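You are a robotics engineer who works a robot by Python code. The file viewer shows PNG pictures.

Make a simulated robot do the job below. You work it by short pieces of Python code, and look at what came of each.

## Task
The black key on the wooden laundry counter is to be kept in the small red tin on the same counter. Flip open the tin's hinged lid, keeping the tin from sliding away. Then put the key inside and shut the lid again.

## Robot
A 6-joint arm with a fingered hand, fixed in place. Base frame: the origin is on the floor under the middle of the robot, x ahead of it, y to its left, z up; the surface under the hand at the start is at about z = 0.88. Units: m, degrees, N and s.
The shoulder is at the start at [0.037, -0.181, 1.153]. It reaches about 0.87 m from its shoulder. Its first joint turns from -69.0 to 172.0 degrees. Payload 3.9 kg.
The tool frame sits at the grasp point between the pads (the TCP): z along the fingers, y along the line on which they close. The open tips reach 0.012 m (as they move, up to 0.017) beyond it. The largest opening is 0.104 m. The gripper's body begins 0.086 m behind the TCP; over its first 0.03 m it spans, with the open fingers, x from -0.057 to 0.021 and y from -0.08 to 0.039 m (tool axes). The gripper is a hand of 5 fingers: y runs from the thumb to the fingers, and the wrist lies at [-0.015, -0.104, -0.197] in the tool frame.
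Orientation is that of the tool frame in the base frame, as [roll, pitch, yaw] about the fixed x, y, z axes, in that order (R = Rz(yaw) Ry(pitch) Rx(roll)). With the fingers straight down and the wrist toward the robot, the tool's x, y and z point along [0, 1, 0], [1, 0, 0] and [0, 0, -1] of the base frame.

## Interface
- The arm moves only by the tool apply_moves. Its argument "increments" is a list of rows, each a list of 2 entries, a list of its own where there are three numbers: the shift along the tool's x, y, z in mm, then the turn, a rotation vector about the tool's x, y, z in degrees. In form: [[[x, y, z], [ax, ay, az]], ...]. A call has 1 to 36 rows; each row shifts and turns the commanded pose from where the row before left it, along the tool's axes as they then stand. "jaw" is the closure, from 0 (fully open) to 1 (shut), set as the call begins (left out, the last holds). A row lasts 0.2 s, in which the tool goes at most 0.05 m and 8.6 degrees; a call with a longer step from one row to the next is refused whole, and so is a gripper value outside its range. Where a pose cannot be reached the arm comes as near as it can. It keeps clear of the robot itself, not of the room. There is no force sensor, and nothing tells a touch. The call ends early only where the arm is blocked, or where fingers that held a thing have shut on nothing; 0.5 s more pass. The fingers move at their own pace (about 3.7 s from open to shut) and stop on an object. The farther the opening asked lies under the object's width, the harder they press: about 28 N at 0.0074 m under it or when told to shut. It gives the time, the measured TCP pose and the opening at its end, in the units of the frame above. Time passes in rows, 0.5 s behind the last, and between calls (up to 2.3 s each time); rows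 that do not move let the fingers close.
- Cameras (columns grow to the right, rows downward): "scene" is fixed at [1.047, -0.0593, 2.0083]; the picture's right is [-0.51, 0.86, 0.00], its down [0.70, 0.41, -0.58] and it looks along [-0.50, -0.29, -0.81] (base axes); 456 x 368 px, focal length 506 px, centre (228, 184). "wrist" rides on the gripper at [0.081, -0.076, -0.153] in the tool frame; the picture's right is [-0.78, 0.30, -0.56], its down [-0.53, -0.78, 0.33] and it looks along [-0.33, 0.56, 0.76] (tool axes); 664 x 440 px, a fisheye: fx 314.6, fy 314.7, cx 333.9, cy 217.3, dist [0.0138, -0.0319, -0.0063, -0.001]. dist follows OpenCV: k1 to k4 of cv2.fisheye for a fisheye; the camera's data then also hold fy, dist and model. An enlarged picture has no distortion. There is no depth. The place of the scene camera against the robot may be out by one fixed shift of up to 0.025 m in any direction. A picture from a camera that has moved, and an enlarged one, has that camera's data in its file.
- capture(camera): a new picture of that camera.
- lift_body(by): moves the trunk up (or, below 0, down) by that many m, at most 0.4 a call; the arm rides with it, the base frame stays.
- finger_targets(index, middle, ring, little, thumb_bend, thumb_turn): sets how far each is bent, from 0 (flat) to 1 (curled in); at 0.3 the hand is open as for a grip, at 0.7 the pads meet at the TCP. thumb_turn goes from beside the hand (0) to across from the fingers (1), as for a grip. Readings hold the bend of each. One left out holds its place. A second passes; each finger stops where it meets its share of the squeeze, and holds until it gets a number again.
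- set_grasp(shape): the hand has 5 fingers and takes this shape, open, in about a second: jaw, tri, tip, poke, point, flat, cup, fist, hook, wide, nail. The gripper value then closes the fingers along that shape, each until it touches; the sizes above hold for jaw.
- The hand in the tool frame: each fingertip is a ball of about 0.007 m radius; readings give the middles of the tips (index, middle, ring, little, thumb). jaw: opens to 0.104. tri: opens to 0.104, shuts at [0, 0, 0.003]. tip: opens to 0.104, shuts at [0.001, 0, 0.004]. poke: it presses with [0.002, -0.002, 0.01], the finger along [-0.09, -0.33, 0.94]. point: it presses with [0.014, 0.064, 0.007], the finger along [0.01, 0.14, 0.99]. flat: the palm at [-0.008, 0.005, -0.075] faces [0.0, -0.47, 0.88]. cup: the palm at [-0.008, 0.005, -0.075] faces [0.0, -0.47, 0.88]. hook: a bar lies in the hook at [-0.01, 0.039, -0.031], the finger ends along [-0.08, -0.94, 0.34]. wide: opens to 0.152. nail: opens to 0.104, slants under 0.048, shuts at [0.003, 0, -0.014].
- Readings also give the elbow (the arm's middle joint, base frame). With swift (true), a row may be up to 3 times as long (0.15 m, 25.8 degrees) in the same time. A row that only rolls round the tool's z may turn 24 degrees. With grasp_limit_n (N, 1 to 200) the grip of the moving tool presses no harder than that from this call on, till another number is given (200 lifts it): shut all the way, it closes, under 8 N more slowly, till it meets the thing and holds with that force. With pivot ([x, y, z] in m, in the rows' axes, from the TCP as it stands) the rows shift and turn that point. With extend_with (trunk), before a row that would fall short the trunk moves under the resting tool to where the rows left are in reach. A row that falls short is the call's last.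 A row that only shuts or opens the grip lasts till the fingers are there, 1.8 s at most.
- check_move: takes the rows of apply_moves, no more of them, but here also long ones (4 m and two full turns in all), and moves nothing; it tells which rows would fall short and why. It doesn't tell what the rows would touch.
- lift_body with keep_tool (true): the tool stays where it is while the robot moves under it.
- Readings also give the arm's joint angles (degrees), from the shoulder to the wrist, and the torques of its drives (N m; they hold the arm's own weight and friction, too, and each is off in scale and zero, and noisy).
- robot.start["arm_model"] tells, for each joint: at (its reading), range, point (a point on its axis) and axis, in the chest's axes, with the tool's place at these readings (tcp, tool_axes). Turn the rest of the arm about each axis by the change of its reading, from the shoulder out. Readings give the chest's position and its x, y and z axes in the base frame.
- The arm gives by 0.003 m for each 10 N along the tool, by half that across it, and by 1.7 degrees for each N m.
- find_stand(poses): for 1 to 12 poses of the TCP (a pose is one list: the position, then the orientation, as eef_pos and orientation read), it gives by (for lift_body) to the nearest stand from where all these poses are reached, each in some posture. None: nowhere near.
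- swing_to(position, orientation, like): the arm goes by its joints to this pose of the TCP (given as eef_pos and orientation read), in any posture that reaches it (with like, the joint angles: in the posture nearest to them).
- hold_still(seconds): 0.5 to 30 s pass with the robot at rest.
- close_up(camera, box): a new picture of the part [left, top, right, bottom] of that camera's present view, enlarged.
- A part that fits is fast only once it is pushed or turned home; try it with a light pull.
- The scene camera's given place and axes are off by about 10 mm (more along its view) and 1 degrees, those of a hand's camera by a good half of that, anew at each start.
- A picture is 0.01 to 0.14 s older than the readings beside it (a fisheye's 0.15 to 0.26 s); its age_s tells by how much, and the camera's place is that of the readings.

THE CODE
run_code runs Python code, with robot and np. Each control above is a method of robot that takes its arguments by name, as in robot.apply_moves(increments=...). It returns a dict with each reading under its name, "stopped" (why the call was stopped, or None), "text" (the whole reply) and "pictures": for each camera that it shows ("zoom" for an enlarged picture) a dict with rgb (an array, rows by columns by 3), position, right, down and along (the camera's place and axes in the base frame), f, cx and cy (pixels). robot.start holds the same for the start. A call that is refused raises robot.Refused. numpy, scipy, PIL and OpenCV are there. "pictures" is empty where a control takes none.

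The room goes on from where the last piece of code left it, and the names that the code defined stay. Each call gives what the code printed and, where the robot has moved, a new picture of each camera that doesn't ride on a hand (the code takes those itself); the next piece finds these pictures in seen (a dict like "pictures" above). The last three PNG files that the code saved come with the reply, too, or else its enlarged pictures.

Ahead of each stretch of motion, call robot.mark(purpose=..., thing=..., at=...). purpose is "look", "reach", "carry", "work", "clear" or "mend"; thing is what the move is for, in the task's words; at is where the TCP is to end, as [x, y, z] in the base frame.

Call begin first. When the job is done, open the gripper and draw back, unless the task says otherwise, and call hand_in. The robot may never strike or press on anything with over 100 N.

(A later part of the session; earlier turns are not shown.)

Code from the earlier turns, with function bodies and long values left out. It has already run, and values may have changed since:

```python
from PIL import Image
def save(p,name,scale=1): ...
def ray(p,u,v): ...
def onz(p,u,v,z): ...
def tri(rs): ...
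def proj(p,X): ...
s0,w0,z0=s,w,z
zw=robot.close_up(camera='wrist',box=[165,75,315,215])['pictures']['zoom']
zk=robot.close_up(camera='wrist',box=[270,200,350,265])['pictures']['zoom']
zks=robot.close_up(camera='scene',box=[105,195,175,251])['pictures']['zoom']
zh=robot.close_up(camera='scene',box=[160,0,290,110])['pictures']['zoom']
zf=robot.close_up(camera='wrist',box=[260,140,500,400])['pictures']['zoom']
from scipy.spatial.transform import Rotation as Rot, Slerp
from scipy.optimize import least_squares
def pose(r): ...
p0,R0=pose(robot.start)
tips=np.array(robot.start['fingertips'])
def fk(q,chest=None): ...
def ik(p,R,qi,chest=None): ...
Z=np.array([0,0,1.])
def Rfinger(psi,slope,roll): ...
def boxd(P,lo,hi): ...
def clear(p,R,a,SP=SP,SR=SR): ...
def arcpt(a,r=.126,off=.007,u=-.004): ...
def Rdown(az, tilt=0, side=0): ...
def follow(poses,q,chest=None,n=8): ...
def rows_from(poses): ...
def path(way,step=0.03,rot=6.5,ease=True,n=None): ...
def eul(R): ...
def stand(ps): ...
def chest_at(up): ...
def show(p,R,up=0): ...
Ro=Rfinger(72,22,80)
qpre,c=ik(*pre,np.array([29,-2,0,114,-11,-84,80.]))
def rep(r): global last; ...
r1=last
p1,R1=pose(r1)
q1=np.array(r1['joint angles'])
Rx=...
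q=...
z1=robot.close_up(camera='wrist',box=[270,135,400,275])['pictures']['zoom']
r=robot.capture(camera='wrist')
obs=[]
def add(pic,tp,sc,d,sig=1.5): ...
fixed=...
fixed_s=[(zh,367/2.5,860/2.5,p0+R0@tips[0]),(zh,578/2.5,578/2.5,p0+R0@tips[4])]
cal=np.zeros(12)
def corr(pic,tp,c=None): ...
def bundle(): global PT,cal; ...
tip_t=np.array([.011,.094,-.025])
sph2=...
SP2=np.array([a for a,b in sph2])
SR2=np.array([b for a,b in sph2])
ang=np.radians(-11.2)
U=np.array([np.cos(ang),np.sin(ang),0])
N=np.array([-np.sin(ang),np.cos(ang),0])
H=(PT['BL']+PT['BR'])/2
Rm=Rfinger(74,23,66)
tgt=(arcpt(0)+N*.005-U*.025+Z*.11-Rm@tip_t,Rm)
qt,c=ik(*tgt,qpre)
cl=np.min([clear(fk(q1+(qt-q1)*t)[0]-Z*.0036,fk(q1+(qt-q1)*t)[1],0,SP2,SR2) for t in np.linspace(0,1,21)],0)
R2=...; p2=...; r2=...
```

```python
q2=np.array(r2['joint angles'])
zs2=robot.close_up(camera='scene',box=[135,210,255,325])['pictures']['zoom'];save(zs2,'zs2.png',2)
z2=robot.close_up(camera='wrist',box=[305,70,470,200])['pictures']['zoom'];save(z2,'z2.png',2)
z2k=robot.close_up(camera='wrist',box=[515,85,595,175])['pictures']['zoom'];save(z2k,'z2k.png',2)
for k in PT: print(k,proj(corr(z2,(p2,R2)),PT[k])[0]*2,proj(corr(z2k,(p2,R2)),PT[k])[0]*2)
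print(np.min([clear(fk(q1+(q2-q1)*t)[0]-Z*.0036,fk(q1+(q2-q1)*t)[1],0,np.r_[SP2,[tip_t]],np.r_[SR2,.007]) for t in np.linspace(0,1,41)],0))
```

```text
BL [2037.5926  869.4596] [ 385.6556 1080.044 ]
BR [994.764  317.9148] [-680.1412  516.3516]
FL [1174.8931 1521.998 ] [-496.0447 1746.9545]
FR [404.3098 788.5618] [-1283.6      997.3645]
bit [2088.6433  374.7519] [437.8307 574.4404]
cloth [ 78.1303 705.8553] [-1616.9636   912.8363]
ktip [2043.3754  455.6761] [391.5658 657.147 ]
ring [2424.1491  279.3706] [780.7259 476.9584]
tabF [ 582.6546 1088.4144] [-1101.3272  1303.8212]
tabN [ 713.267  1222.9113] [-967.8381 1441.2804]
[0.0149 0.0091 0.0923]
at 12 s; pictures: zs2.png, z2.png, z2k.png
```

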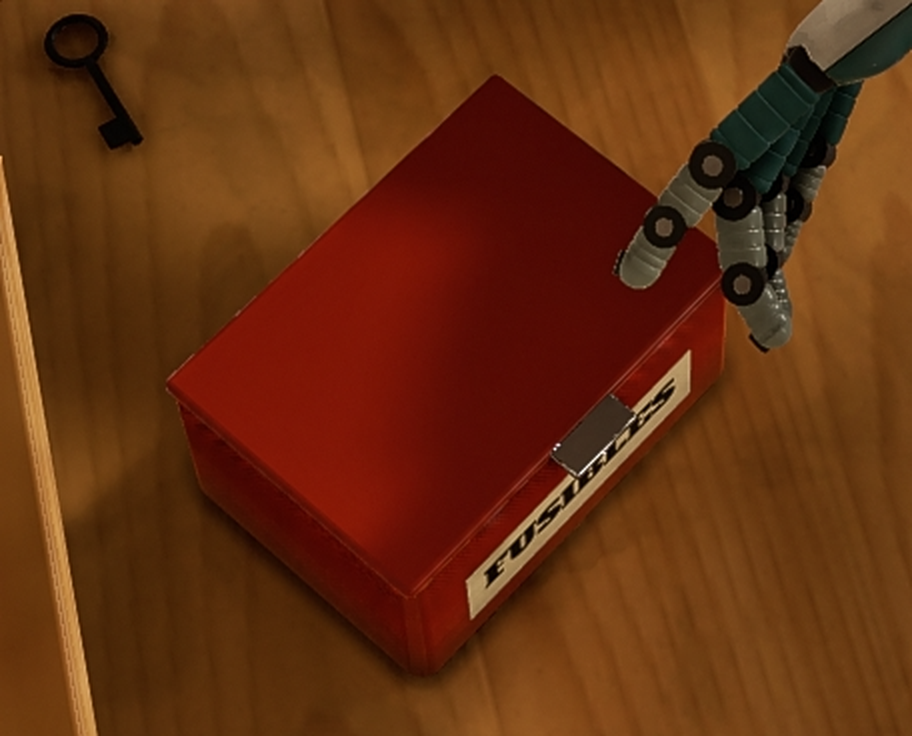

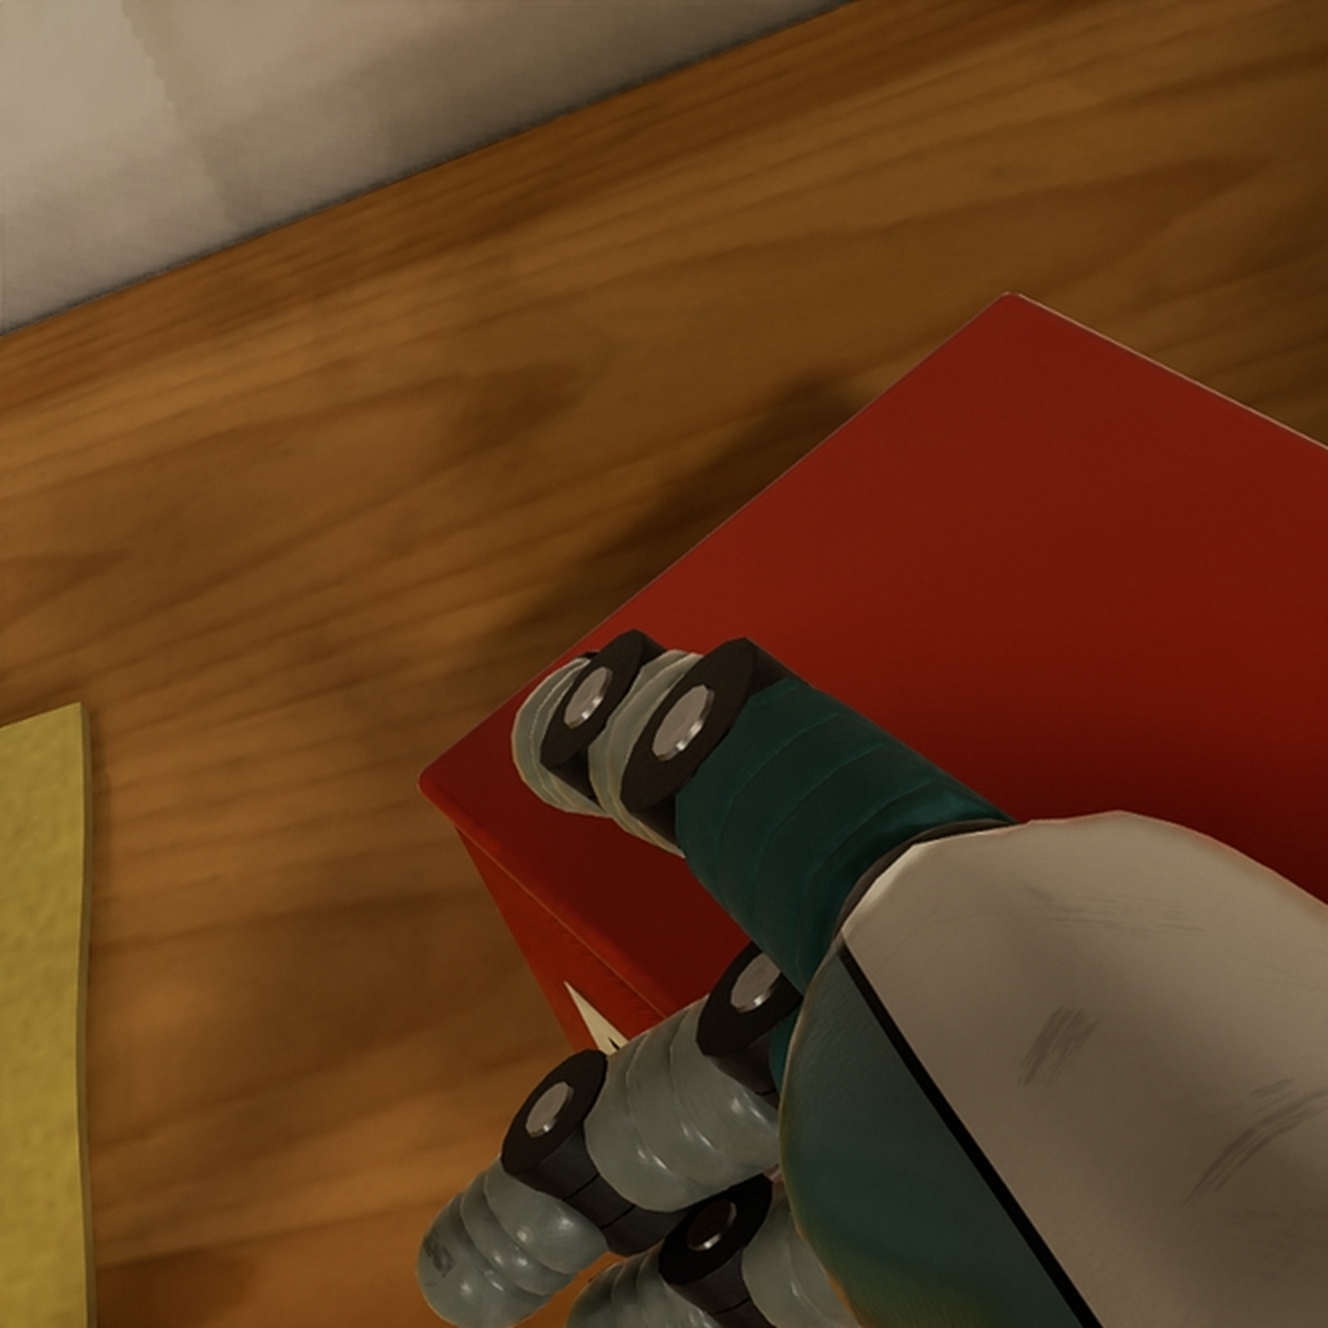

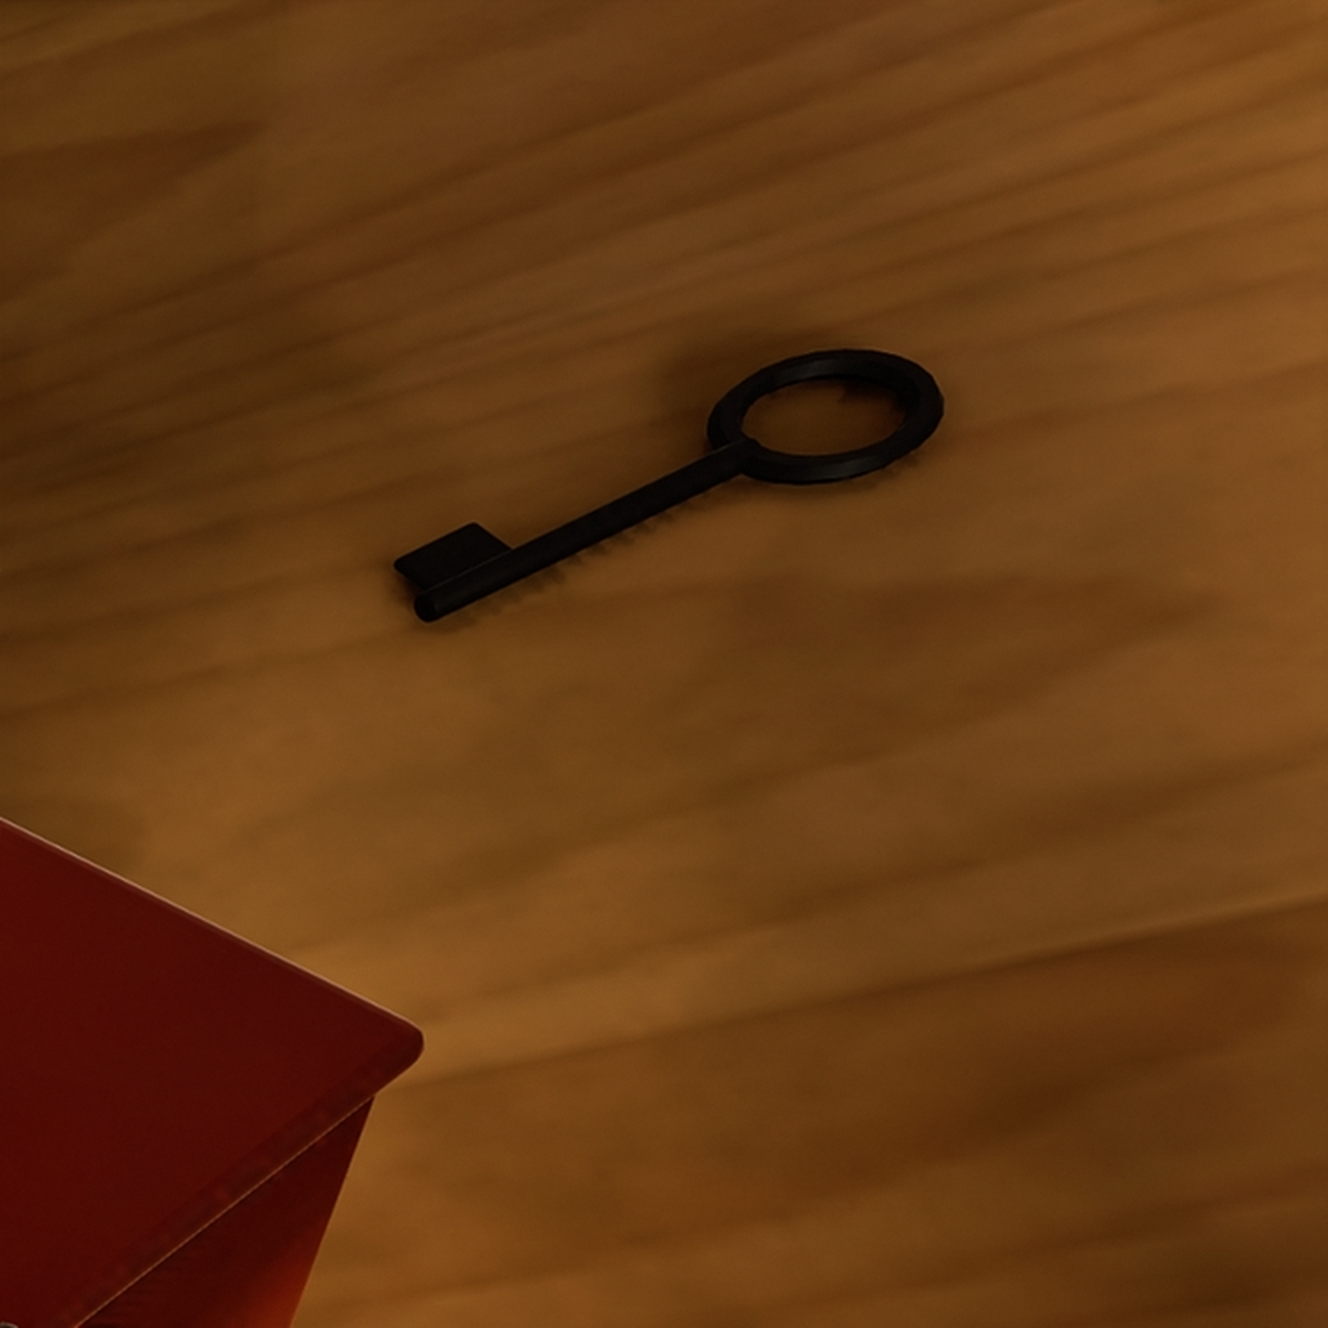

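```python
T0,T1,T2=(p0,R0),(p1,R1),(p2,R2)
add(z2,T2,2,{'BR':(1009,290),'FR':(417,777),'cloth':(81,701)},1.5)
add(z2k,T2,2,{'ring':(825,416),'ktip':(426,607),'bit':(474,522),'BL':(424,1031)},1.5)
fixed.append((z2,T2,580/2,738/2,np.array([0.012,0.0959,-0.0245])))
fixed.append((z2,T2,486/2,1262/2,np.array([-0.0105,0.0588,0.004])))
fixed_s+= [(zs2,638/2,270/2,p2+R2@np.array([0.012,0.0959,-0.0245])),(zs2,771/2,329/2,p2+R2@tips[1])]
samez=[['BL','BR','FL','FR'],['ring','ktip'],['tabN','tabF']]
def bundle(verbose=True):
    global cal,PT,DV
    names=sorted({o[4] for o in obs})
    views=sorted({tuple(o[1][0]) for o in obs if o[1] is not None})
    X0=[tri([ray(corr(o[0],o[1]),o[2],o[3]) for o in obs if o[4]==n])[0] for n in names]
    nv=len(views)*6
    def f(x):
        c=x[:12];dv=dict(zip(views,x[12:12+nv].reshape(-1,6)));X=dict(zip(names,x[12+nv:].reshape(-1,3)))
        r=[c[0:3]/.004,c[3:6]/.007,c[6:9]/.015,c[9:12]/.012]
        for d in dv.values(): r+= [d[:3]/.0005,d[3:]/.002]
        for pic,tp,u,v,k,sg in obs:
            cc=c.copy()
            if tp is not None: cc[:6]+=dv[tuple(tp[0])]
            r.append((proj(corr(pic,tp,cc),X[k])[0]-[u,v])/sg)
        for pic,tp,u,v,t in fixed: r.append((proj(corr(pic,tp,c),tp[0]+tp[1]@t)[0]-[u,v])/(pic['f']*.004))
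        for pic,u,v,t in fixed_s: r.append((proj(corr(pic,None,c),t)[0]-[u,v])/1.5)
        for g in samez:
            zz=np.array([X[k][2] for k in g]);r.append((zz-zz.mean())/.0005)
        return np.concatenate(r)
    s=least_squares(f,np.r_[cal,np.zeros(nv),np.ravel(X0)],x_scale=.001)
    cal=s.x[:12];PT=dict(zip(names,s.x[12+nv:].reshape(-1,3)));DV=dict(zip(views,s.x[12:12+nv].reshape(-1,6)))
    sd=np.sqrt(np.diag(np.linalg.inv(s.jac.T@s.jac)))
    print('cost',s.cost,len(s.fun)-len(s.x),'cal',cal);print(s.x[12:12+nv].reshape(-1,6))
    for i,n in enumerate(names): print(n,PT[n],sd[12+nv+3*i:15+nv+3*i])
bundle()
d=PT['BR']-PT['BL']+PT['FR']-PT['FL'];ang=np.arctan2(d[1],d[0]);print(np.degrees(ang))
U=np.array([np.cos(ang),np.sin(ang),0]);N=np.array([-np.sin(ang),np.cos(ang),0]);B=np.stack([U,N,Z],1)
H=(PT['BL']+PT['BR'])/2;H[2]-=0.005
print(H,[(k,np.round((PT[k]-H)@B,4)) for k in('FL','FR','tabN','tabF')])
tip_t=np.array([0.012,0.0959,-0.0245])
for k,(a,b) in {'PIP':((712,165),(683,722)),'DIP':((664,228),(589,698)),'mPIP':((736,197),(756,980)),'mDIP':((743,285),(550,1108))}.items():
    x,e=tri([ray(corr(zs2,None),a[0]/2,a[1]/2),ray(corr(z2,T2),b[0]/2,b[1]/2)]);print(k,R2.T@(x-p2),e)
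```

```text
cost 30.71716858482712 56 cal [-0.0034  0.0004  0.0056 -0.0057  0.0187  0.0064  0.005   0.0037 -0.0041
 -0.0004  0.0057 -0.0082]
[[ 0.0002  0.0003 -0.0002 -0.0006 -0.0024 -0.0042]
 [-0.0004 -0.     -0.0002 -0.0006 -0.0007  0.    ]
 [-0.0002 -0.0004 -0.     -0.0002  0.0034  0.0053]]
BL [ 0.5323 -0.4272  0.9663] [0.0007 0.0007 0.0011]
BR [ 0.6992 -0.4605  0.9666] [0.0009 0.0007 0.0012]
FL [ 0.555  -0.3112  0.9663] [0.0007 0.0007 0.0011]
FR [ 0.7213 -0.3435  0.9667] [0.0009 0.0006 0.0011]
bit [ 0.5921 -0.5806  0.885 ] [0.001  0.0011 0.0018]
cloth [ 0.8951 -0.3567  0.8881] [0.0033 0.001  0.0031]
ktip [ 0.5892 -0.5635  0.8843] [0.001  0.001  0.0018]
ring [ 0.5632 -0.6126  0.8845] [0.001  0.0012 0.0018]
tabF [ 0.6564 -0.3172  0.9661] [0.0008 0.0006 0.0012]
tabN [ 0.6263 -0.3113  0.9657] [0.0007 0.0006 0.0012]
-11.133175937016198
[ 0.6158 -0.4438  0.9614] [('FL', array([-0.0852,  0.1185,  0.0048])), ('FR', array([0.0842, 0.1188, 0.0052])), ('tabN', array([-0.0152,  0.1321,  0.0043])), ('tabF', array([0.0154, 0.1321, 0.0047]))]
PIP [ 0.0187  0.0656 -0.0541] [0.00022040789721456452, 0.000220407897214595]
DIP [ 0.018   0.0849 -0.0367] [3.3268434453340695e-05, 3.326843445324487e-05]
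mPIP [-0.0025  0.0622 -0.0416] [0.0002192127443821389, 0.00021921274438200242]
mDIP [-0.0041  0.0654 -0.0126] [0.0003375510264914552, 0.00033755102649147184]
at 12 s; pictures: none, as the robot has not moved
```

```python
from PIL import ImageDraw
fdir=np.array([0,0.715,0.699]);fdir/=np.linalg.norm(fdir);bdir=np.array([0,fdir[2],-fdir[1]])
zh2=robot.close_up(camera='scene',box=[205,170,315,275])['pictures']['zoom']
def overlay(pic,tp,lines,name,sc=2,pts=()):
    im=Image.fromarray(pic['rgb']).resize((int(pic['rgb'].shape[1]*sc),int(pic['rgb'].shape[0]*sc)),Image.LANCZOS);d=ImageDraw.Draw(im);c=corr(pic,tp)
    for L,col in lines: d.line([tuple(x) for x in proj(c,np.array(L))*sc],fill=col,width=1)
    for P,col in pts:
        x,y=proj(c,P)[0]*sc;d.line([(x-6,y),(x+6,y)],fill=col);d.line([(x,y-6),(x,y+6)],fill=col)
    im.save(name)
print('view dir in tool',R2.T@ray(zh2,200,150)[1],(R2.T@ray(zh2,200,150)[1])@bdir)
L=[([p2+R2@(tip_t+bdir*b+np.array([x,0,0])),p2+R2@(tip_t+bdir*b-fdir*.2+np.array([x,0,0]))],c) for b,x,c in[(0,0,'cyan'),(.01,0,'lime'),(.02,0,'yellow')]]
overlay(zh2,None,L,'zh2.png',2.5,[(p2+R2@(tip_t-fdir*s),'cyan') for s in(0,.05,.1,.15)])
sph2=[(t,.008) for t in tips[1:]]+[((x,.062,-.042),.009) for x in(-.010,-.029)]+[((-.046,.05,-.058),.009),((.012,.0656,-.054),.009)]+[((x,.034,-.085),.013) for x in(.012,-.01,-.029)]+[((-.046,.027,-.09),.012),((0,-.045,-.04),.012),((-.015,-.045,-.12),.035),((-.015,-.104,-.197),.05),((.081,-.076,-.153),.03),((-.04,-.02,-.11),.018)]
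SP2=np.array([a for a,b in sph2]);SR2=np.array([b for a,b in sph2])
for psi,sl_,ro in[(78,26,80),(81,26,80),(81,26,90)]:
    Rx=Rfinger(psi,sl_,ro);print(psi,sl_,ro)
    A=(-4,20,40,60,80,105)
    ps=[(arcpt(a,u=-.007)-Rx@tip_t,Rx) for a in A]
    q=follow([(p2,R2)]+ps,q2)
    print([np.round(clear(p,R,max(a,0),SP2,SR2),3) for (p,R),a in zip(ps,A)])
    print(robot.check_move(increments=rows_from([(p2,R2)]+ps))['text'].split('\n')[0])
```

```text
view dir in tool [-0.9969  0.0776  0.0143] 0.04402444493303081
78 26 80
[ 0.612 -0.222  0.944] [ -48  157  117    2  -55 -111] 0.0 elbow [ 0.3  -0.31  1.31] wrist [ 0.41 -0.21  1.03]
[ 0.611 -0.227  0.997] [ -39  154  121    5  -51 -117] 0.0 elbow [ 0.27 -0.32  1.34] wrist [ 0.41 -0.22  1.09]
[ 0.607 -0.246  1.036] [ -32  148  122    7  -47 -126] 0.0 elbow [ 0.23 -0.36  1.36] wrist [ 0.4  -0.23  1.13]
[ 0.601 -0.277  1.066] [ -25  139  123   10  -44 -138] 0.0 elbow [ 0.19 -0.4   1.35] wrist [ 0.4  -0.27  1.16]
[ 0.593 -0.317  1.083] [ -20  127  123   14  -42 -153] 0.0 elbow [ 0.15 -0.44  1.32] wrist [ 0.39 -0.31  1.17]
[ 0.583 -0.37   1.084] [ -14  112  121   19  -41 -174] 0.0 elbow [ 0.11 -0.49  1.26] wrist [ 0.38 -0.36  1.17]
[array([0.004, 0.004, 0.017]), array([0.008, 0.011, 0.069]), array([0.027, 0.015, 0.108]), array([0.055, 0.015, 0.138]), array([0.072, 0.015, 0.155]), array([0.073, 0.004, 0.156])]
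would fall short: row 1, 2, 3 (row 1: joint 2 at its end (1 is at the shoulder); short by 0.059 m and 8.0 degrees; another posture of the arm reaches the last pose; with extend_with the robot looks for a place from which the rows are in reach)
81 26 80
[ 0.607 -0.224  0.944] [ -47  153  117   -3  -54 -113] 0.0 elbow [ 0.29 -0.33  1.31] wrist [ 0.4  -0.22  1.03]
[ 0.606 -0.228  0.997] [ -38  150  121    0  -50 -119] 0.0 elbow [ 0.26 -0.34  1.34] wrist [ 0.4  -0.23  1.09]
[ 0.602 -0.247  1.036] [ -31  144  122    3  -45 -129] 0.0 elbow [ 0.22 -0.38  1.35] wrist [ 0.4  -0.25  1.13]
[ 0.596 -0.279  1.066] [ -24  134  123    7  -42 -142] 0.0 elbow [ 0.18 -0.42  1.34] wrist [ 0.39 -0.28  1.16]
[ 0.588 -0.318  1.083] [ -18  123  123   13  -40 -158] 0.0 elbow [ 0.14 -0.46  1.3 ] wrist [ 0.38 -0.32  1.17]
[ 0.578 -0.372  1.084] [ -11  107  122   21  -40 -182] 0.0 elbow [ 0.09 -0.5   1.23] wrist [ 0.37 -0.37  1.17]
[array([0.003, 0.002, 0.017]), array([0.005, 0.009, 0.069]), array([0.026, 0.011, 0.108]), array([0.055, 0.012, 0.138]), array([0.072, 0.011, 0.155]), array([0.073, 0.   , 0.156])]
would fall short: row 1, 2, 6 (row 1: joint 2 at its end (1 is at the shoulder); short by 0.046 m and 5.0 degrees; another posture of the arm reaches the last pose; with extend_with the robot looks for a place from which the rows are in reach)
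81 26 90
[ 0.614 -0.223  0.957] [ -47  155  117   -3  -55 -102] 0.0 elbow [ 0.29 -0.32  1.31] wrist [ 0.4  -0.22  1.04]
[ 0.613 -0.227  1.01 ] [ -38  152  120    0  -50 -108] 0.0 elbow [ 0.26 -0.34  1.34] wrist [ 0.4  -0.22  1.09]
[ 0.609 -0.246  1.049] [ -31  145  122    2  -46 -117] 0.0 elbow [ 0.23 -0.37  1.35] wrist [ 0.4  -0.24  1.13]
[ 0.603 -0.278  1.079] [ -24  136  123    6  -42 -129] 0.0 elbow [ 0.18 -0.41  1.34] wrist [ 0.39 -0.27  1.16]
[ 0.595 -0.317  1.096] [ -19  125  122   10  -40 -145] 0.0 elbow [ 0.14 -0.45  1.31] wrist [ 0.39 -0.31  1.18]
[ 0.585 -0.371  1.097] [ -12  109  121   18  -39 -168] 0.0 elbow [ 0.1  -0.49  1.25] wrist [ 0.38 -0.37  1.18]
[array([0.003, 0.002, 0.021]), array([0.014, 0.009, 0.073]), array([0.033, 0.014, 0.112]), array([0.059, 0.016, 0.142]), array([0.076, 0.016, 0.159]), array([0.077, 0.01 , 0.16 ])]
would fall short: row 1, 2 (row 1: joint 2 at its end (1 is at the shoulder); short by 0.046 m and 9.0 degrees; another posture of the arm reaches the last pose; with extend_with the robot looks for a place from which the rows are in reach)
at 12 s; pictures: scene, zh2.png
```

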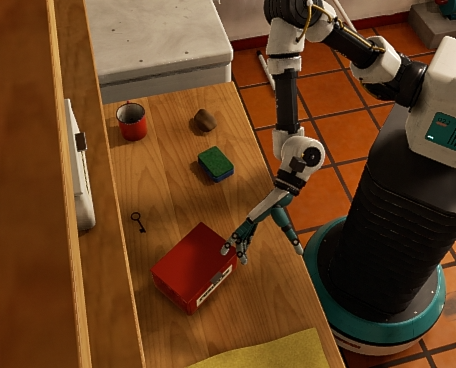

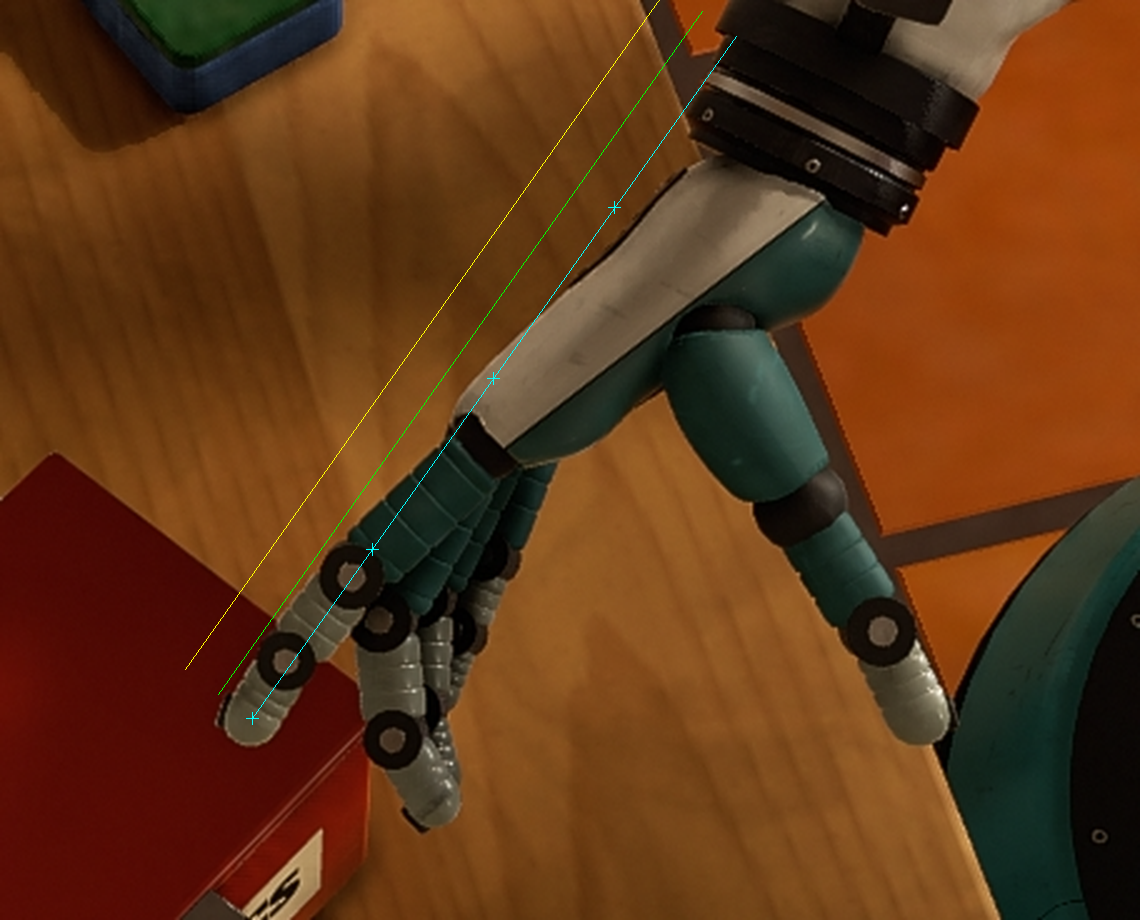

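```python
def onx(u,v,x):
    o,d=ray(corr(zh2,None),u/2.5,v/2.5);o=R2.T@(o-p2);d=R2.T@d;return o+d*(x-o[0])/d[0]
for k,(u,v,x) in {'ringPIP':(425,603,-.022),'litPIP':(490,555,-.038),'iMCP':(490,435,.012),'thbase':(720,330,.005),'thMCP':(800,505,.005),'thIP':(882,632,.008),'heel':(860,250,0),'flangeP':(900,230,-.015),'flangeB':(690,130,-.015),'palm':(610,435,0)}.items(): print(k,onx(u,v,x))
foff=p2-fk(q2)[0];print(foff)
for psi,sl_,ro in[(87,24,78),(87,18,78),(87,30,78),(85,24,70),(89,24,80)]:
    Rx=Rfinger(psi,sl_,ro);print(psi,sl_,ro)
    ps=[(arcpt(a,u=-.007)-Rx@tip_t,Rx) for a in (-4,10)]
    q=follow([(p2,R2)]+[(p-foff,R) for p,R in ps],q2)
    print(robot.check_move(increments=rows_from([(p2,R2)]+ps))['text'].split('\n')[0])
def both(p,R,up=0):
    q,c=ik(p,R,np.array([-50,135,0,80,-60,20,-140.]),chest_at(up))
    w=lambda a:(a+180)%360-180
    a=np.array([q[4],q[5],q[6]]);b=np.array([q[4]+180,-q[5],q[6]+180])
    return np.round(q[[0,1,3]]).astype(int),np.round(w(a)).astype(int),np.round(w(b)).astype(int),round(c,2)
for nm,P in[('key',(.565,-.61,.892)),('overlid',(.56,-.48,1.11)),('overtin',(.61,-.37,1.0)),('intin',(.62,-.37,.9))]:
    for az in(-40,-27,-11):
        for tilt,side in((0,0),(0,15),(15,0)):
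            print(nm,az,tilt,side,*both(np.array(P),Rdown(az,tilt,side)))
```

```text
ringPIP [-0.022   0.0533 -0.0427]
litPIP [-0.038   0.0367 -0.0508]
iMCP [ 0.012   0.0276 -0.0814]
thbase [ 0.005  -0.0305 -0.0963]
thMCP [ 0.005  -0.0417 -0.052 ]
thIP [ 0.008  -0.0553 -0.0194]
heel [ 0.     -0.0667 -0.1092]
flangeP [-0.015  -0.0773 -0.1123]
flangeB [-0.015  -0.0318 -0.1453]
palm [ 0.      0.     -0.0761]
[ 0.0011 -0.0043 -0.0021]
87 24 78
[ 0.594 -0.223  0.942] [ -48  147  116  -14  -53 -117] 0.0 elbow [ 0.28 -0.36  1.29] wrist [ 0.39 -0.24  1.03]
[ 0.594 -0.223  0.973] [ -42  146  119  -12  -51 -120] 0.0 elbow [ 0.26 -0.37  1.31] wrist [ 0.39 -0.24  1.06]
every row is in reach
87 18 78
[ 0.595 -0.223  0.936] [ -53  149  115  -17  -62 -114] 0.0 elbow [ 0.29 -0.35  1.28] wrist [ 0.38 -0.24  1.  ]
[ 0.595 -0.223  0.967] [ -47  147  118  -15  -60 -118] 0.0 elbow [ 0.28 -0.36  1.3 ] wrist [ 0.38 -0.24  1.03]
would fall short: row 1 (row 1: joint 2 at its end (1 is at the shoulder); short by 0.005 m and 1.0 degrees; another posture of the arm reaches the last pose; with extend_with the robot looks for a place from which the rows are in reach)
87 30 78
[ 0.594 -0.223  0.948] [ -44  147  117  -10  -44 -119] 0.0 elbow [ 0.27 -0.36  1.31] wrist [ 0.4  -0.25  1.05]
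[ 0.594 -0.223  0.979] [ -38  145  119   -6  -42 -124] 0.0 elbow [ 0.25 -0.37  1.33] wrist [ 0.4  -0.25  1.08]
every row is in reach
85 24 70
[ 0.592 -0.225  0.932] [ -48  148  117  -10  -54 -125] 0.0 elbow [ 0.28 -0.35  1.29] wrist [ 0.39 -0.24  1.03]
[ 0.592 -0.225  0.963] [ -43  147  119   -8  -51 -129] 0.0 elbow [ 0.27 -0.36  1.31] wrist [ 0.39 -0.24  1.06]
every row is in reach
89 24 80
[ 0.593 -0.224  0.944] [ -48  145  116  -17  -52 -115] 0.0 elbow [ 0.27 -0.37  1.29] wrist [ 0.39 -0.25  1.03]
[ 0.593 -0.224  0.975] [ -42  144  118  -15  -49 -119] 0.0 elbow [ 0.26 -0.38  1.31] wrist [ 0.39 -0.25  1.06]
every row is in reach
key -40 0 0 [-54 127  53] [ -38   23 -166] [142 -23  14] 0.0
key -40 0 15 [-52 120  59] [ -5  17 166] [175 -17 -14] 0.0
key -40 15 0 [-48 130  65] [-104   14 -100] [ 76 -14  80] 0.0
key -27 0 0 [-54 124  55] [-16  21 161] [164 -21 -19] 0.0
key -27 0 15 [-57 120  55] [ 18  25 135] [-162  -25  -45] 0.0
key -27 15 0 [-47 117  66] [-37   0 174] [143   0  -6] 0.0
key -11 0 0 [-57 123  53] [ 10  26 124] [-170  -26  -56] 0.0
key -11 0 15 [-70 124  39] [ 34  46 118] [-146  -46  -62] 0.0
key -11 15 0 [-46 122  79] [115   7  16] [ -65   -7 -164] 0.0
overlid -40 0 0 [-20 139  71] [ -60   48 -142] [120 -48  38] 0.0
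overlid -40 0 15 [-14 129  75] [ -57   41 -143] [123 -41  37] 0.0
overlid -40 15 0 [-13 139  85] [ -88   39 -115] [ 92 -39  65] 0.0
overlid -27 0 0 [-18 135  71] [ -53   44 -160] [127 -44  20] 0.0
overlid -27 0 15 [-15 126  72] [ -44   41 -166] [136 -41  14] 0.0
overlid -27 15 0 [-10 130  85] [ -83   33 -136] [ 97 -33  44] 0.0
overlid -11 0 0 [-18 130  70] [-41  43 173] [139 -43  -7] 0.0
overlid -11 0 15 [-20 125  66] [-25  46 164] [155 -46 -16] 0.0
overlid -11 15 0 [ -7 121  82] [ -64   29 -172] [116 -29   8] 0.0
overtin -40 0 0 [-36 154  77] [ -58   34 -120] [122 -34  60] 0.0
overtin -40 0 15 [-32 145  82] [ -59   22 -118] [121 -22  62] 0.0
overtin -40 15 0 [-34 162  87] [-95  31 -79] [ 85 -31 101] 0.0
overtin -27 0 0 [-35 150  78] [ -53   27 -139] [127 -27  41] 0.0
overtin -27 0 15 [-32 139  82] [ -41   18 -151] [139 -18  29] 0.0
overtin -27 15 0 [-32 157  90] [-103   21  -83] [ 77 -21  97] 0.0
overtin -11 0 0 [-34 144  79] [ -38   22 -171] [142 -22   9] 0.0
overtin -11 0 15 [-34 135  82] [-11  20 164] [169 -20 -16] 0.0
overtin -11 15 0 [-30 146  88] [ -94    9 -113] [86 -9 67] 0.0
intin -40 0 0 [-49 156  73] [ -64   25 -110] [116 -25  70] 0.0
intin -40 0 15 [-47 148  78] [ -67   12 -106] [113 -12  74] 0.0
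intin -40 15 0 [-49 166  83] [-109   29  -57] [ 71 -29 123] 0.0
intin -27 0 0 [-48 152  75] [ -58   18 -130] [122 -18  50] 0.0
intin -27 0 15 [-47 140  81] [ -29    5 -160] [151  -5  20] 0.0
intin -27 15 0 [-48 163  88] [-132   23  -45] [ 48 -23 135] 0.0
intin -11 0 0 [-48 145  77] [ -32   10 -175] [148 -10   5] 0.0
intin -11 0 15 [-47 147  93] [107   5  58] [ -73   -5 -122] 0.0
intin -11 15 0 [-46 150  79] [ -96    1 -106] [84 -1 74] 154.24
at 12 s; pictures: scene
```

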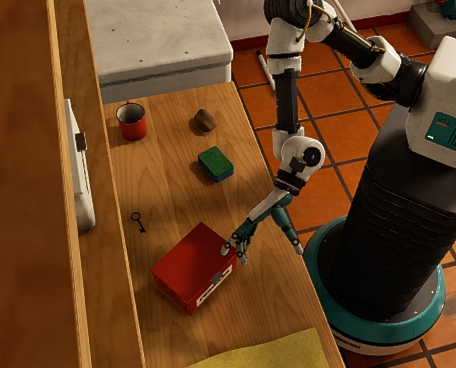

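```python
def caps(a,b,r,n=4): return [(np.array(a)+(np.array(b)-np.array(a))*t,r) for t in np.linspace(0,1,n)]
body=[]
for x,y,z in[(.010,.0276,-.0814),(-.010,.030,-.080),(-.028,.025,-.080),(-.045,.014,-.082)]:
    body+=caps((x,y,z),(-.015+(x+.015)*.65,-.042,-.122),.0125,7)
body+=caps((-.015,-.056,-.131),(-.015,-.104,-.197),.033,4)+[(np.array((-.015,-.135,-.238)),.05),(np.array((.081,-.076,-.153)),.025)]+caps((.081,-.09,-.165),(0,-.08,-.16),.008,5)
open_f=caps((-.010,.030,-.080),(-.010,.062,-.042),.009)+caps((-.010,.062,-.042),(-.0105,.0654,-.0126),.008)+caps((-.0105,.0654,-.0126),tips[1],.0075)\
 +caps((-.028,.025,-.080),(-.029,.054,-.043),.009)+caps((-.029,.054,-.043),tips[2],.008)+caps((-.045,.014,-.082),(-.047,.037,-.051),.009)+caps((-.047,.037,-.051),tips[3],.008)\
 +caps((0,-.0305,-.0963),(0,-.0417,-.052),.014)+caps((0,-.0417,-.052),tips[4],.009)
idx_flat=caps((.010,.0276,-.0814),(.012,.0656,-.054),.0085)+caps((.012,.0656,-.054),tip_t,.0075)
def mk(l): return np.array([a for a,b in l]),np.array([b for a,b in l])
HP=mk(body+open_f+idx_flat)
TZ=0.882
def clear(p,R,a,hand=HP):
    SP,SR=hand
    P=p+SP@R.T;L=(P-H)@B
    db=boxd(L,np.array([-.083,.002,-.08]),np.array([.083,.1167,0]))-SR
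    a=np.radians(a);e=N*np.cos(a)+Z*np.sin(a);m=-N*np.sin(a)+Z*np.cos(a)
    L2=(P-H)@np.stack([U,e,m],1)
    dl=boxd(L2,np.array([-.085,0,0]),np.array([.085,.1187,.005]))-SR
    dt=boxd(L2,np.array([-.015,.118,0]),np.array([.015,.132,.004]))-SR
    return np.round([db.min(),dl.min(),dt.min(),(P[:,2]-SR-TZ).min()],4)
def tin(u,n,z): return H+U*u+N*n+Z*z
Ra=Rfinger(89.5,25,80)
way=[(p2,R2),(tin(-.034,.137,.05)-Ra@tip_t,Ra),(tin(-.032,.135,-.014)-Ra@tip_t,Ra)]
ps=path(way,step=.022,rot=5)
for p,R in ps: print(clear(p,R,0))
rows=rows_from(ps)
chk=robot.check_move(increments=rows)['text'];print(chk)
if chk.startswith('every') and min(clear(p,R,0).min() for p,R in ps)>.004:
    robot.mark(purpose='reach',thing="the tin's hinged lid",at=[float(v) for v in way[-1][0]+U*.025])
    rep(robot.apply_moves(increments=rows))
    r3=last;T3=pose(r3)
    z3=robot.close_up(camera='wrist',box=[330,70,470,200])['pictures']['zoom']
    lidl=[PT[k] for k in('BL','FL','FR','BR','BL')];tabl=[PT['tabN']-N*.0135,PT['tabN'],PT['tabF'],PT['tabF']-N*.0135]
    overlay(z3,T3,[(lidl,'cyan'),(tabl,'cyan')],'z3.png',2,[(T3[0]+T3[1]@tip_t,'lime')])
    zs3=robot.close_up(camera='scene',box=[180,235,270,308])['pictures']['zoom']
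    overlay(zs3,None,[(lidl,'cyan'),(tabl,'cyan')],'zs3.png',2.5,[(T3[0]+T3[1]@tip_t,'lime')])
    print((T3[0]+T3[1]@tip_t-H)@B)
```

```text
[0.0559 0.0506 0.0653 0.1294]
[0.0512 0.0458 0.0626 0.1226]
[0.0432 0.0382 0.0585 0.1089]
[0.0361 0.0319 0.0523 0.0892]
[0.0283 0.0236 0.0357 0.0701]
[0.0216 0.0189 0.0205 0.0518]
[0.0129 0.0101 0.0114 0.0333]
[0.0113 0.0095 0.0119 0.0203]
[0.0106 0.0082 0.0147 0.0137]
every row is in reach
fingertips at the last pose, as now bent (base frame): [[0.61, -0.306, 0.948], [0.6, -0.261, 0.922], [0.59, -0.265, 0.909], [0.568, -0.275, 0.904], [0.538, -0.164, 0.955]]
{'stopped': None, 'time_s': 13.5, 'eef_pos': [0.5718, -0.2145, 0.9439], 'orientation': [-154.9, -63.2, 11.4], 'grip_width': 0.1434, 'bend': [0.0, 0.3, 0.3, 0.3, 0.34, 0.97], 'fingertips': [[0.012, 0.0959, -0.0245], [-0.0105, 0.0588, 0.004], [-0.0285, 0.0594, 0.0007], [-0.043, 0.0568, -0.0191], [0.0008, -0.0603, 0.0016]], 'joint angles': [-45.9, 144.2, 0.0, 121.0, -16.4, -54.3, -118.3], 'joint torques': [14.63, 3.66, -0.01, -0.98, -0.24, -1.06, -0.14], 'elbow': [0.2677, -0.374, 1.2945], 'chest position': [-0.0003, -0.0035, 1.1565]}
[-0.0299  0.1351 -0.0152]
at 13 s; pictures: scene, z3.png, zs3.png
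```

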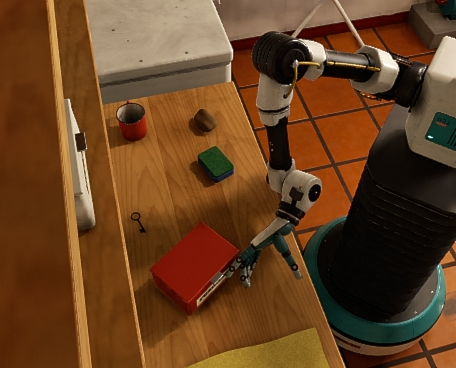

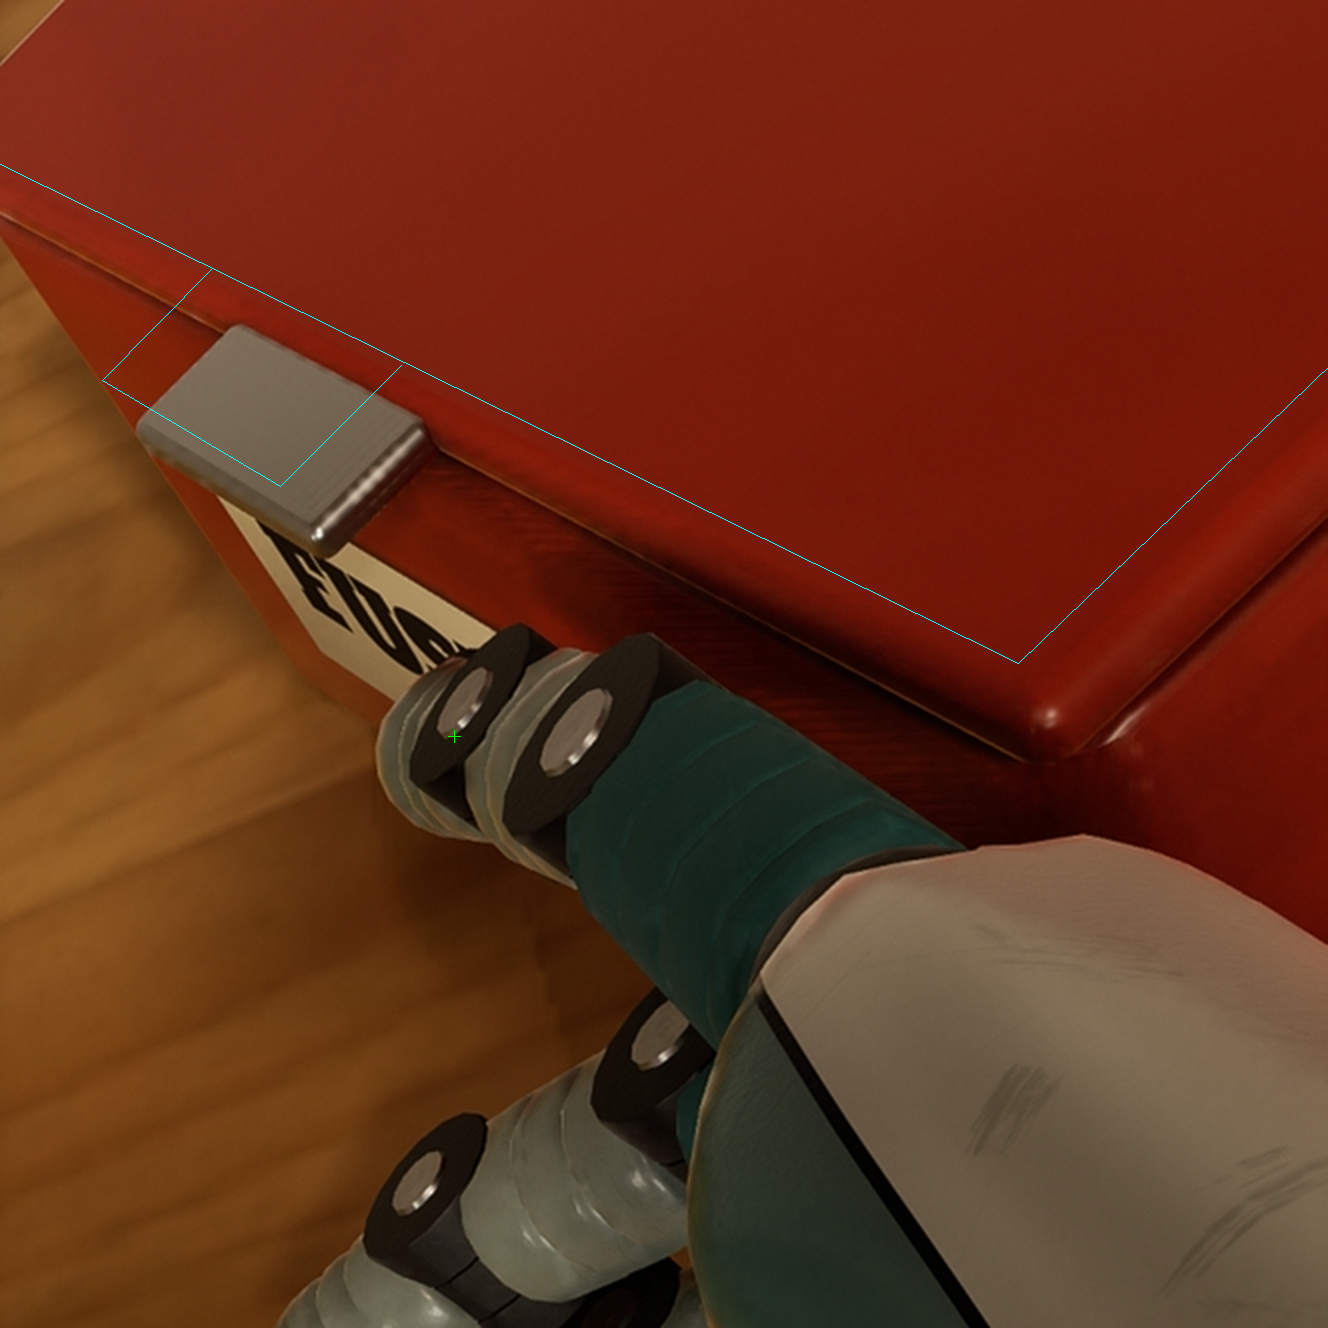

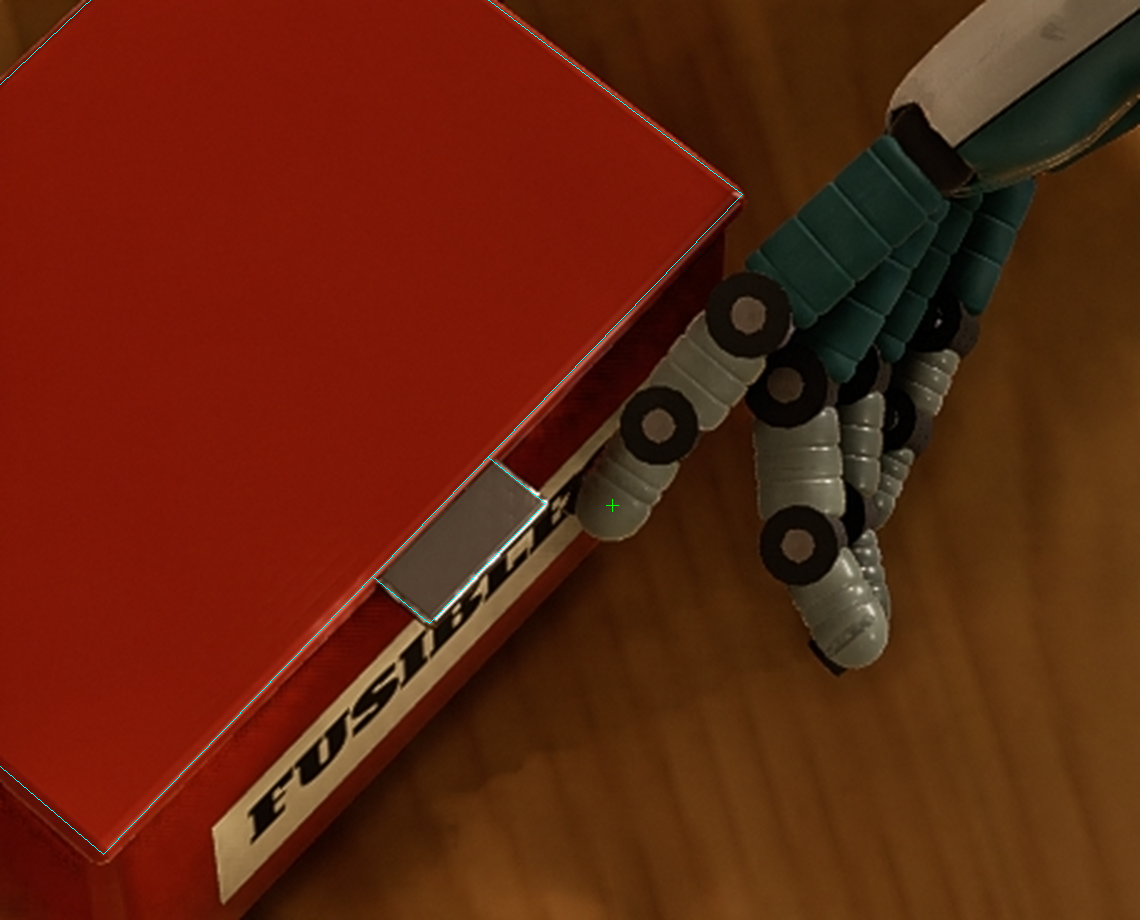

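```python
add(z3,T3,2,{'tabN':(313,537),'tabF':(135,421),'FL':(1043,712),'tabNj':(427,418),'tabFj':(236,320)},2.5)
add(z1,T1,2,{'tabNj':(441,1190),'tabFj':(437,922)},2)
add(zs3,None,2.5,{'tabNj':(494,459),'tabFj':(376,581)},1.5)
fixed.append((z3,T3,453/2,752/2,tip_t))
fixed_s+=[(zs3,612/2.5,507/2.5,T3[0]+T3[1]@tip_t),(zs3,853/2.5,635/2.5,T3[0]+T3[1]@tips[1])]
w3=robot.capture(camera='wrist')['pictures']['wrist']
z3b=robot.close_up(camera='wrist',box=[260,10,560,180])['pictures']['zoom']
bundle()
overlay(z3b,T3,[([PT[k] for k in('BL','FL','FR','BR','BL')],'cyan')],'z3b.png',2,[(PT['cloth'],'cyan')])
print([(k,np.round((PT[k]-H)@B,4)) for k in('BL','BR','FL','FR','tabN','tabF','tabNj','tabFj')])
```

```text
cost 42.45912359481996 74 cal [-0.0025  0.0002  0.0047 -0.0034  0.0156  0.0054  0.0059  0.0083 -0.0059
 -0.004   0.0072 -0.0062]
[[ 0.0001  0.0003 -0.0002 -0.0003 -0.0029 -0.0039]
 [-0.0008 -0.0005 -0.0002  0.0008 -0.0019  0.0009]
 [ 0.001   0.0003 -0.0002 -0.0012  0.0019 -0.0034]
 [-0.0006 -0.0005  0.0002  0.0001  0.0028  0.0074]]
BL [ 0.5316 -0.428   0.9655] [0.0006 0.0006 0.0008]
BR [ 0.6991 -0.4609  0.9655] [0.0007 0.0006 0.0008]
FL [ 0.5544 -0.3114  0.9652] [0.0005 0.0005 0.0007]
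FR [ 0.7209 -0.3436  0.9654] [0.0006 0.0005 0.0008]
bit [ 0.5917 -0.5819  0.8839] [0.0008 0.0008 0.0013]
cloth [ 0.8971 -0.3569  0.8843] [0.003  0.0009 0.0027]
ktip [ 0.5887 -0.5647  0.8833] [0.0008 0.0008 0.0013]
ring [ 0.5628 -0.6141  0.8835] [0.0009 0.0009 0.0013]
tabF [ 0.656  -0.3173  0.9644] [0.0006 0.0004 0.0008]
tabFj [ 0.6537 -0.33    0.9641] [0.0006 0.0005 0.0008]
tabN [ 0.6259 -0.3114  0.9638] [0.0005 0.0004 0.0008]
tabNj [ 0.623  -0.324   0.9642] [0.0006 0.0005 0.0008]
[('BL', array([-0.0856, -0.0007,  0.0041])), ('BR', array([ 0.085 , -0.0006,  0.0041])), ('FL', array([-0.0858,  0.1181,  0.0037])), ('FR', array([0.0838, 0.1187, 0.004 ])), ('tabN', array([-0.0156,  0.1319,  0.0024])), ('tabF', array([0.0151, 0.1319, 0.003 ])), ('tabNj', array([-0.0161,  0.119 ,  0.0028])), ('tabFj', array([0.0152, 0.1191, 0.0027]))]
at 13 s; pictures: z3b.png
```

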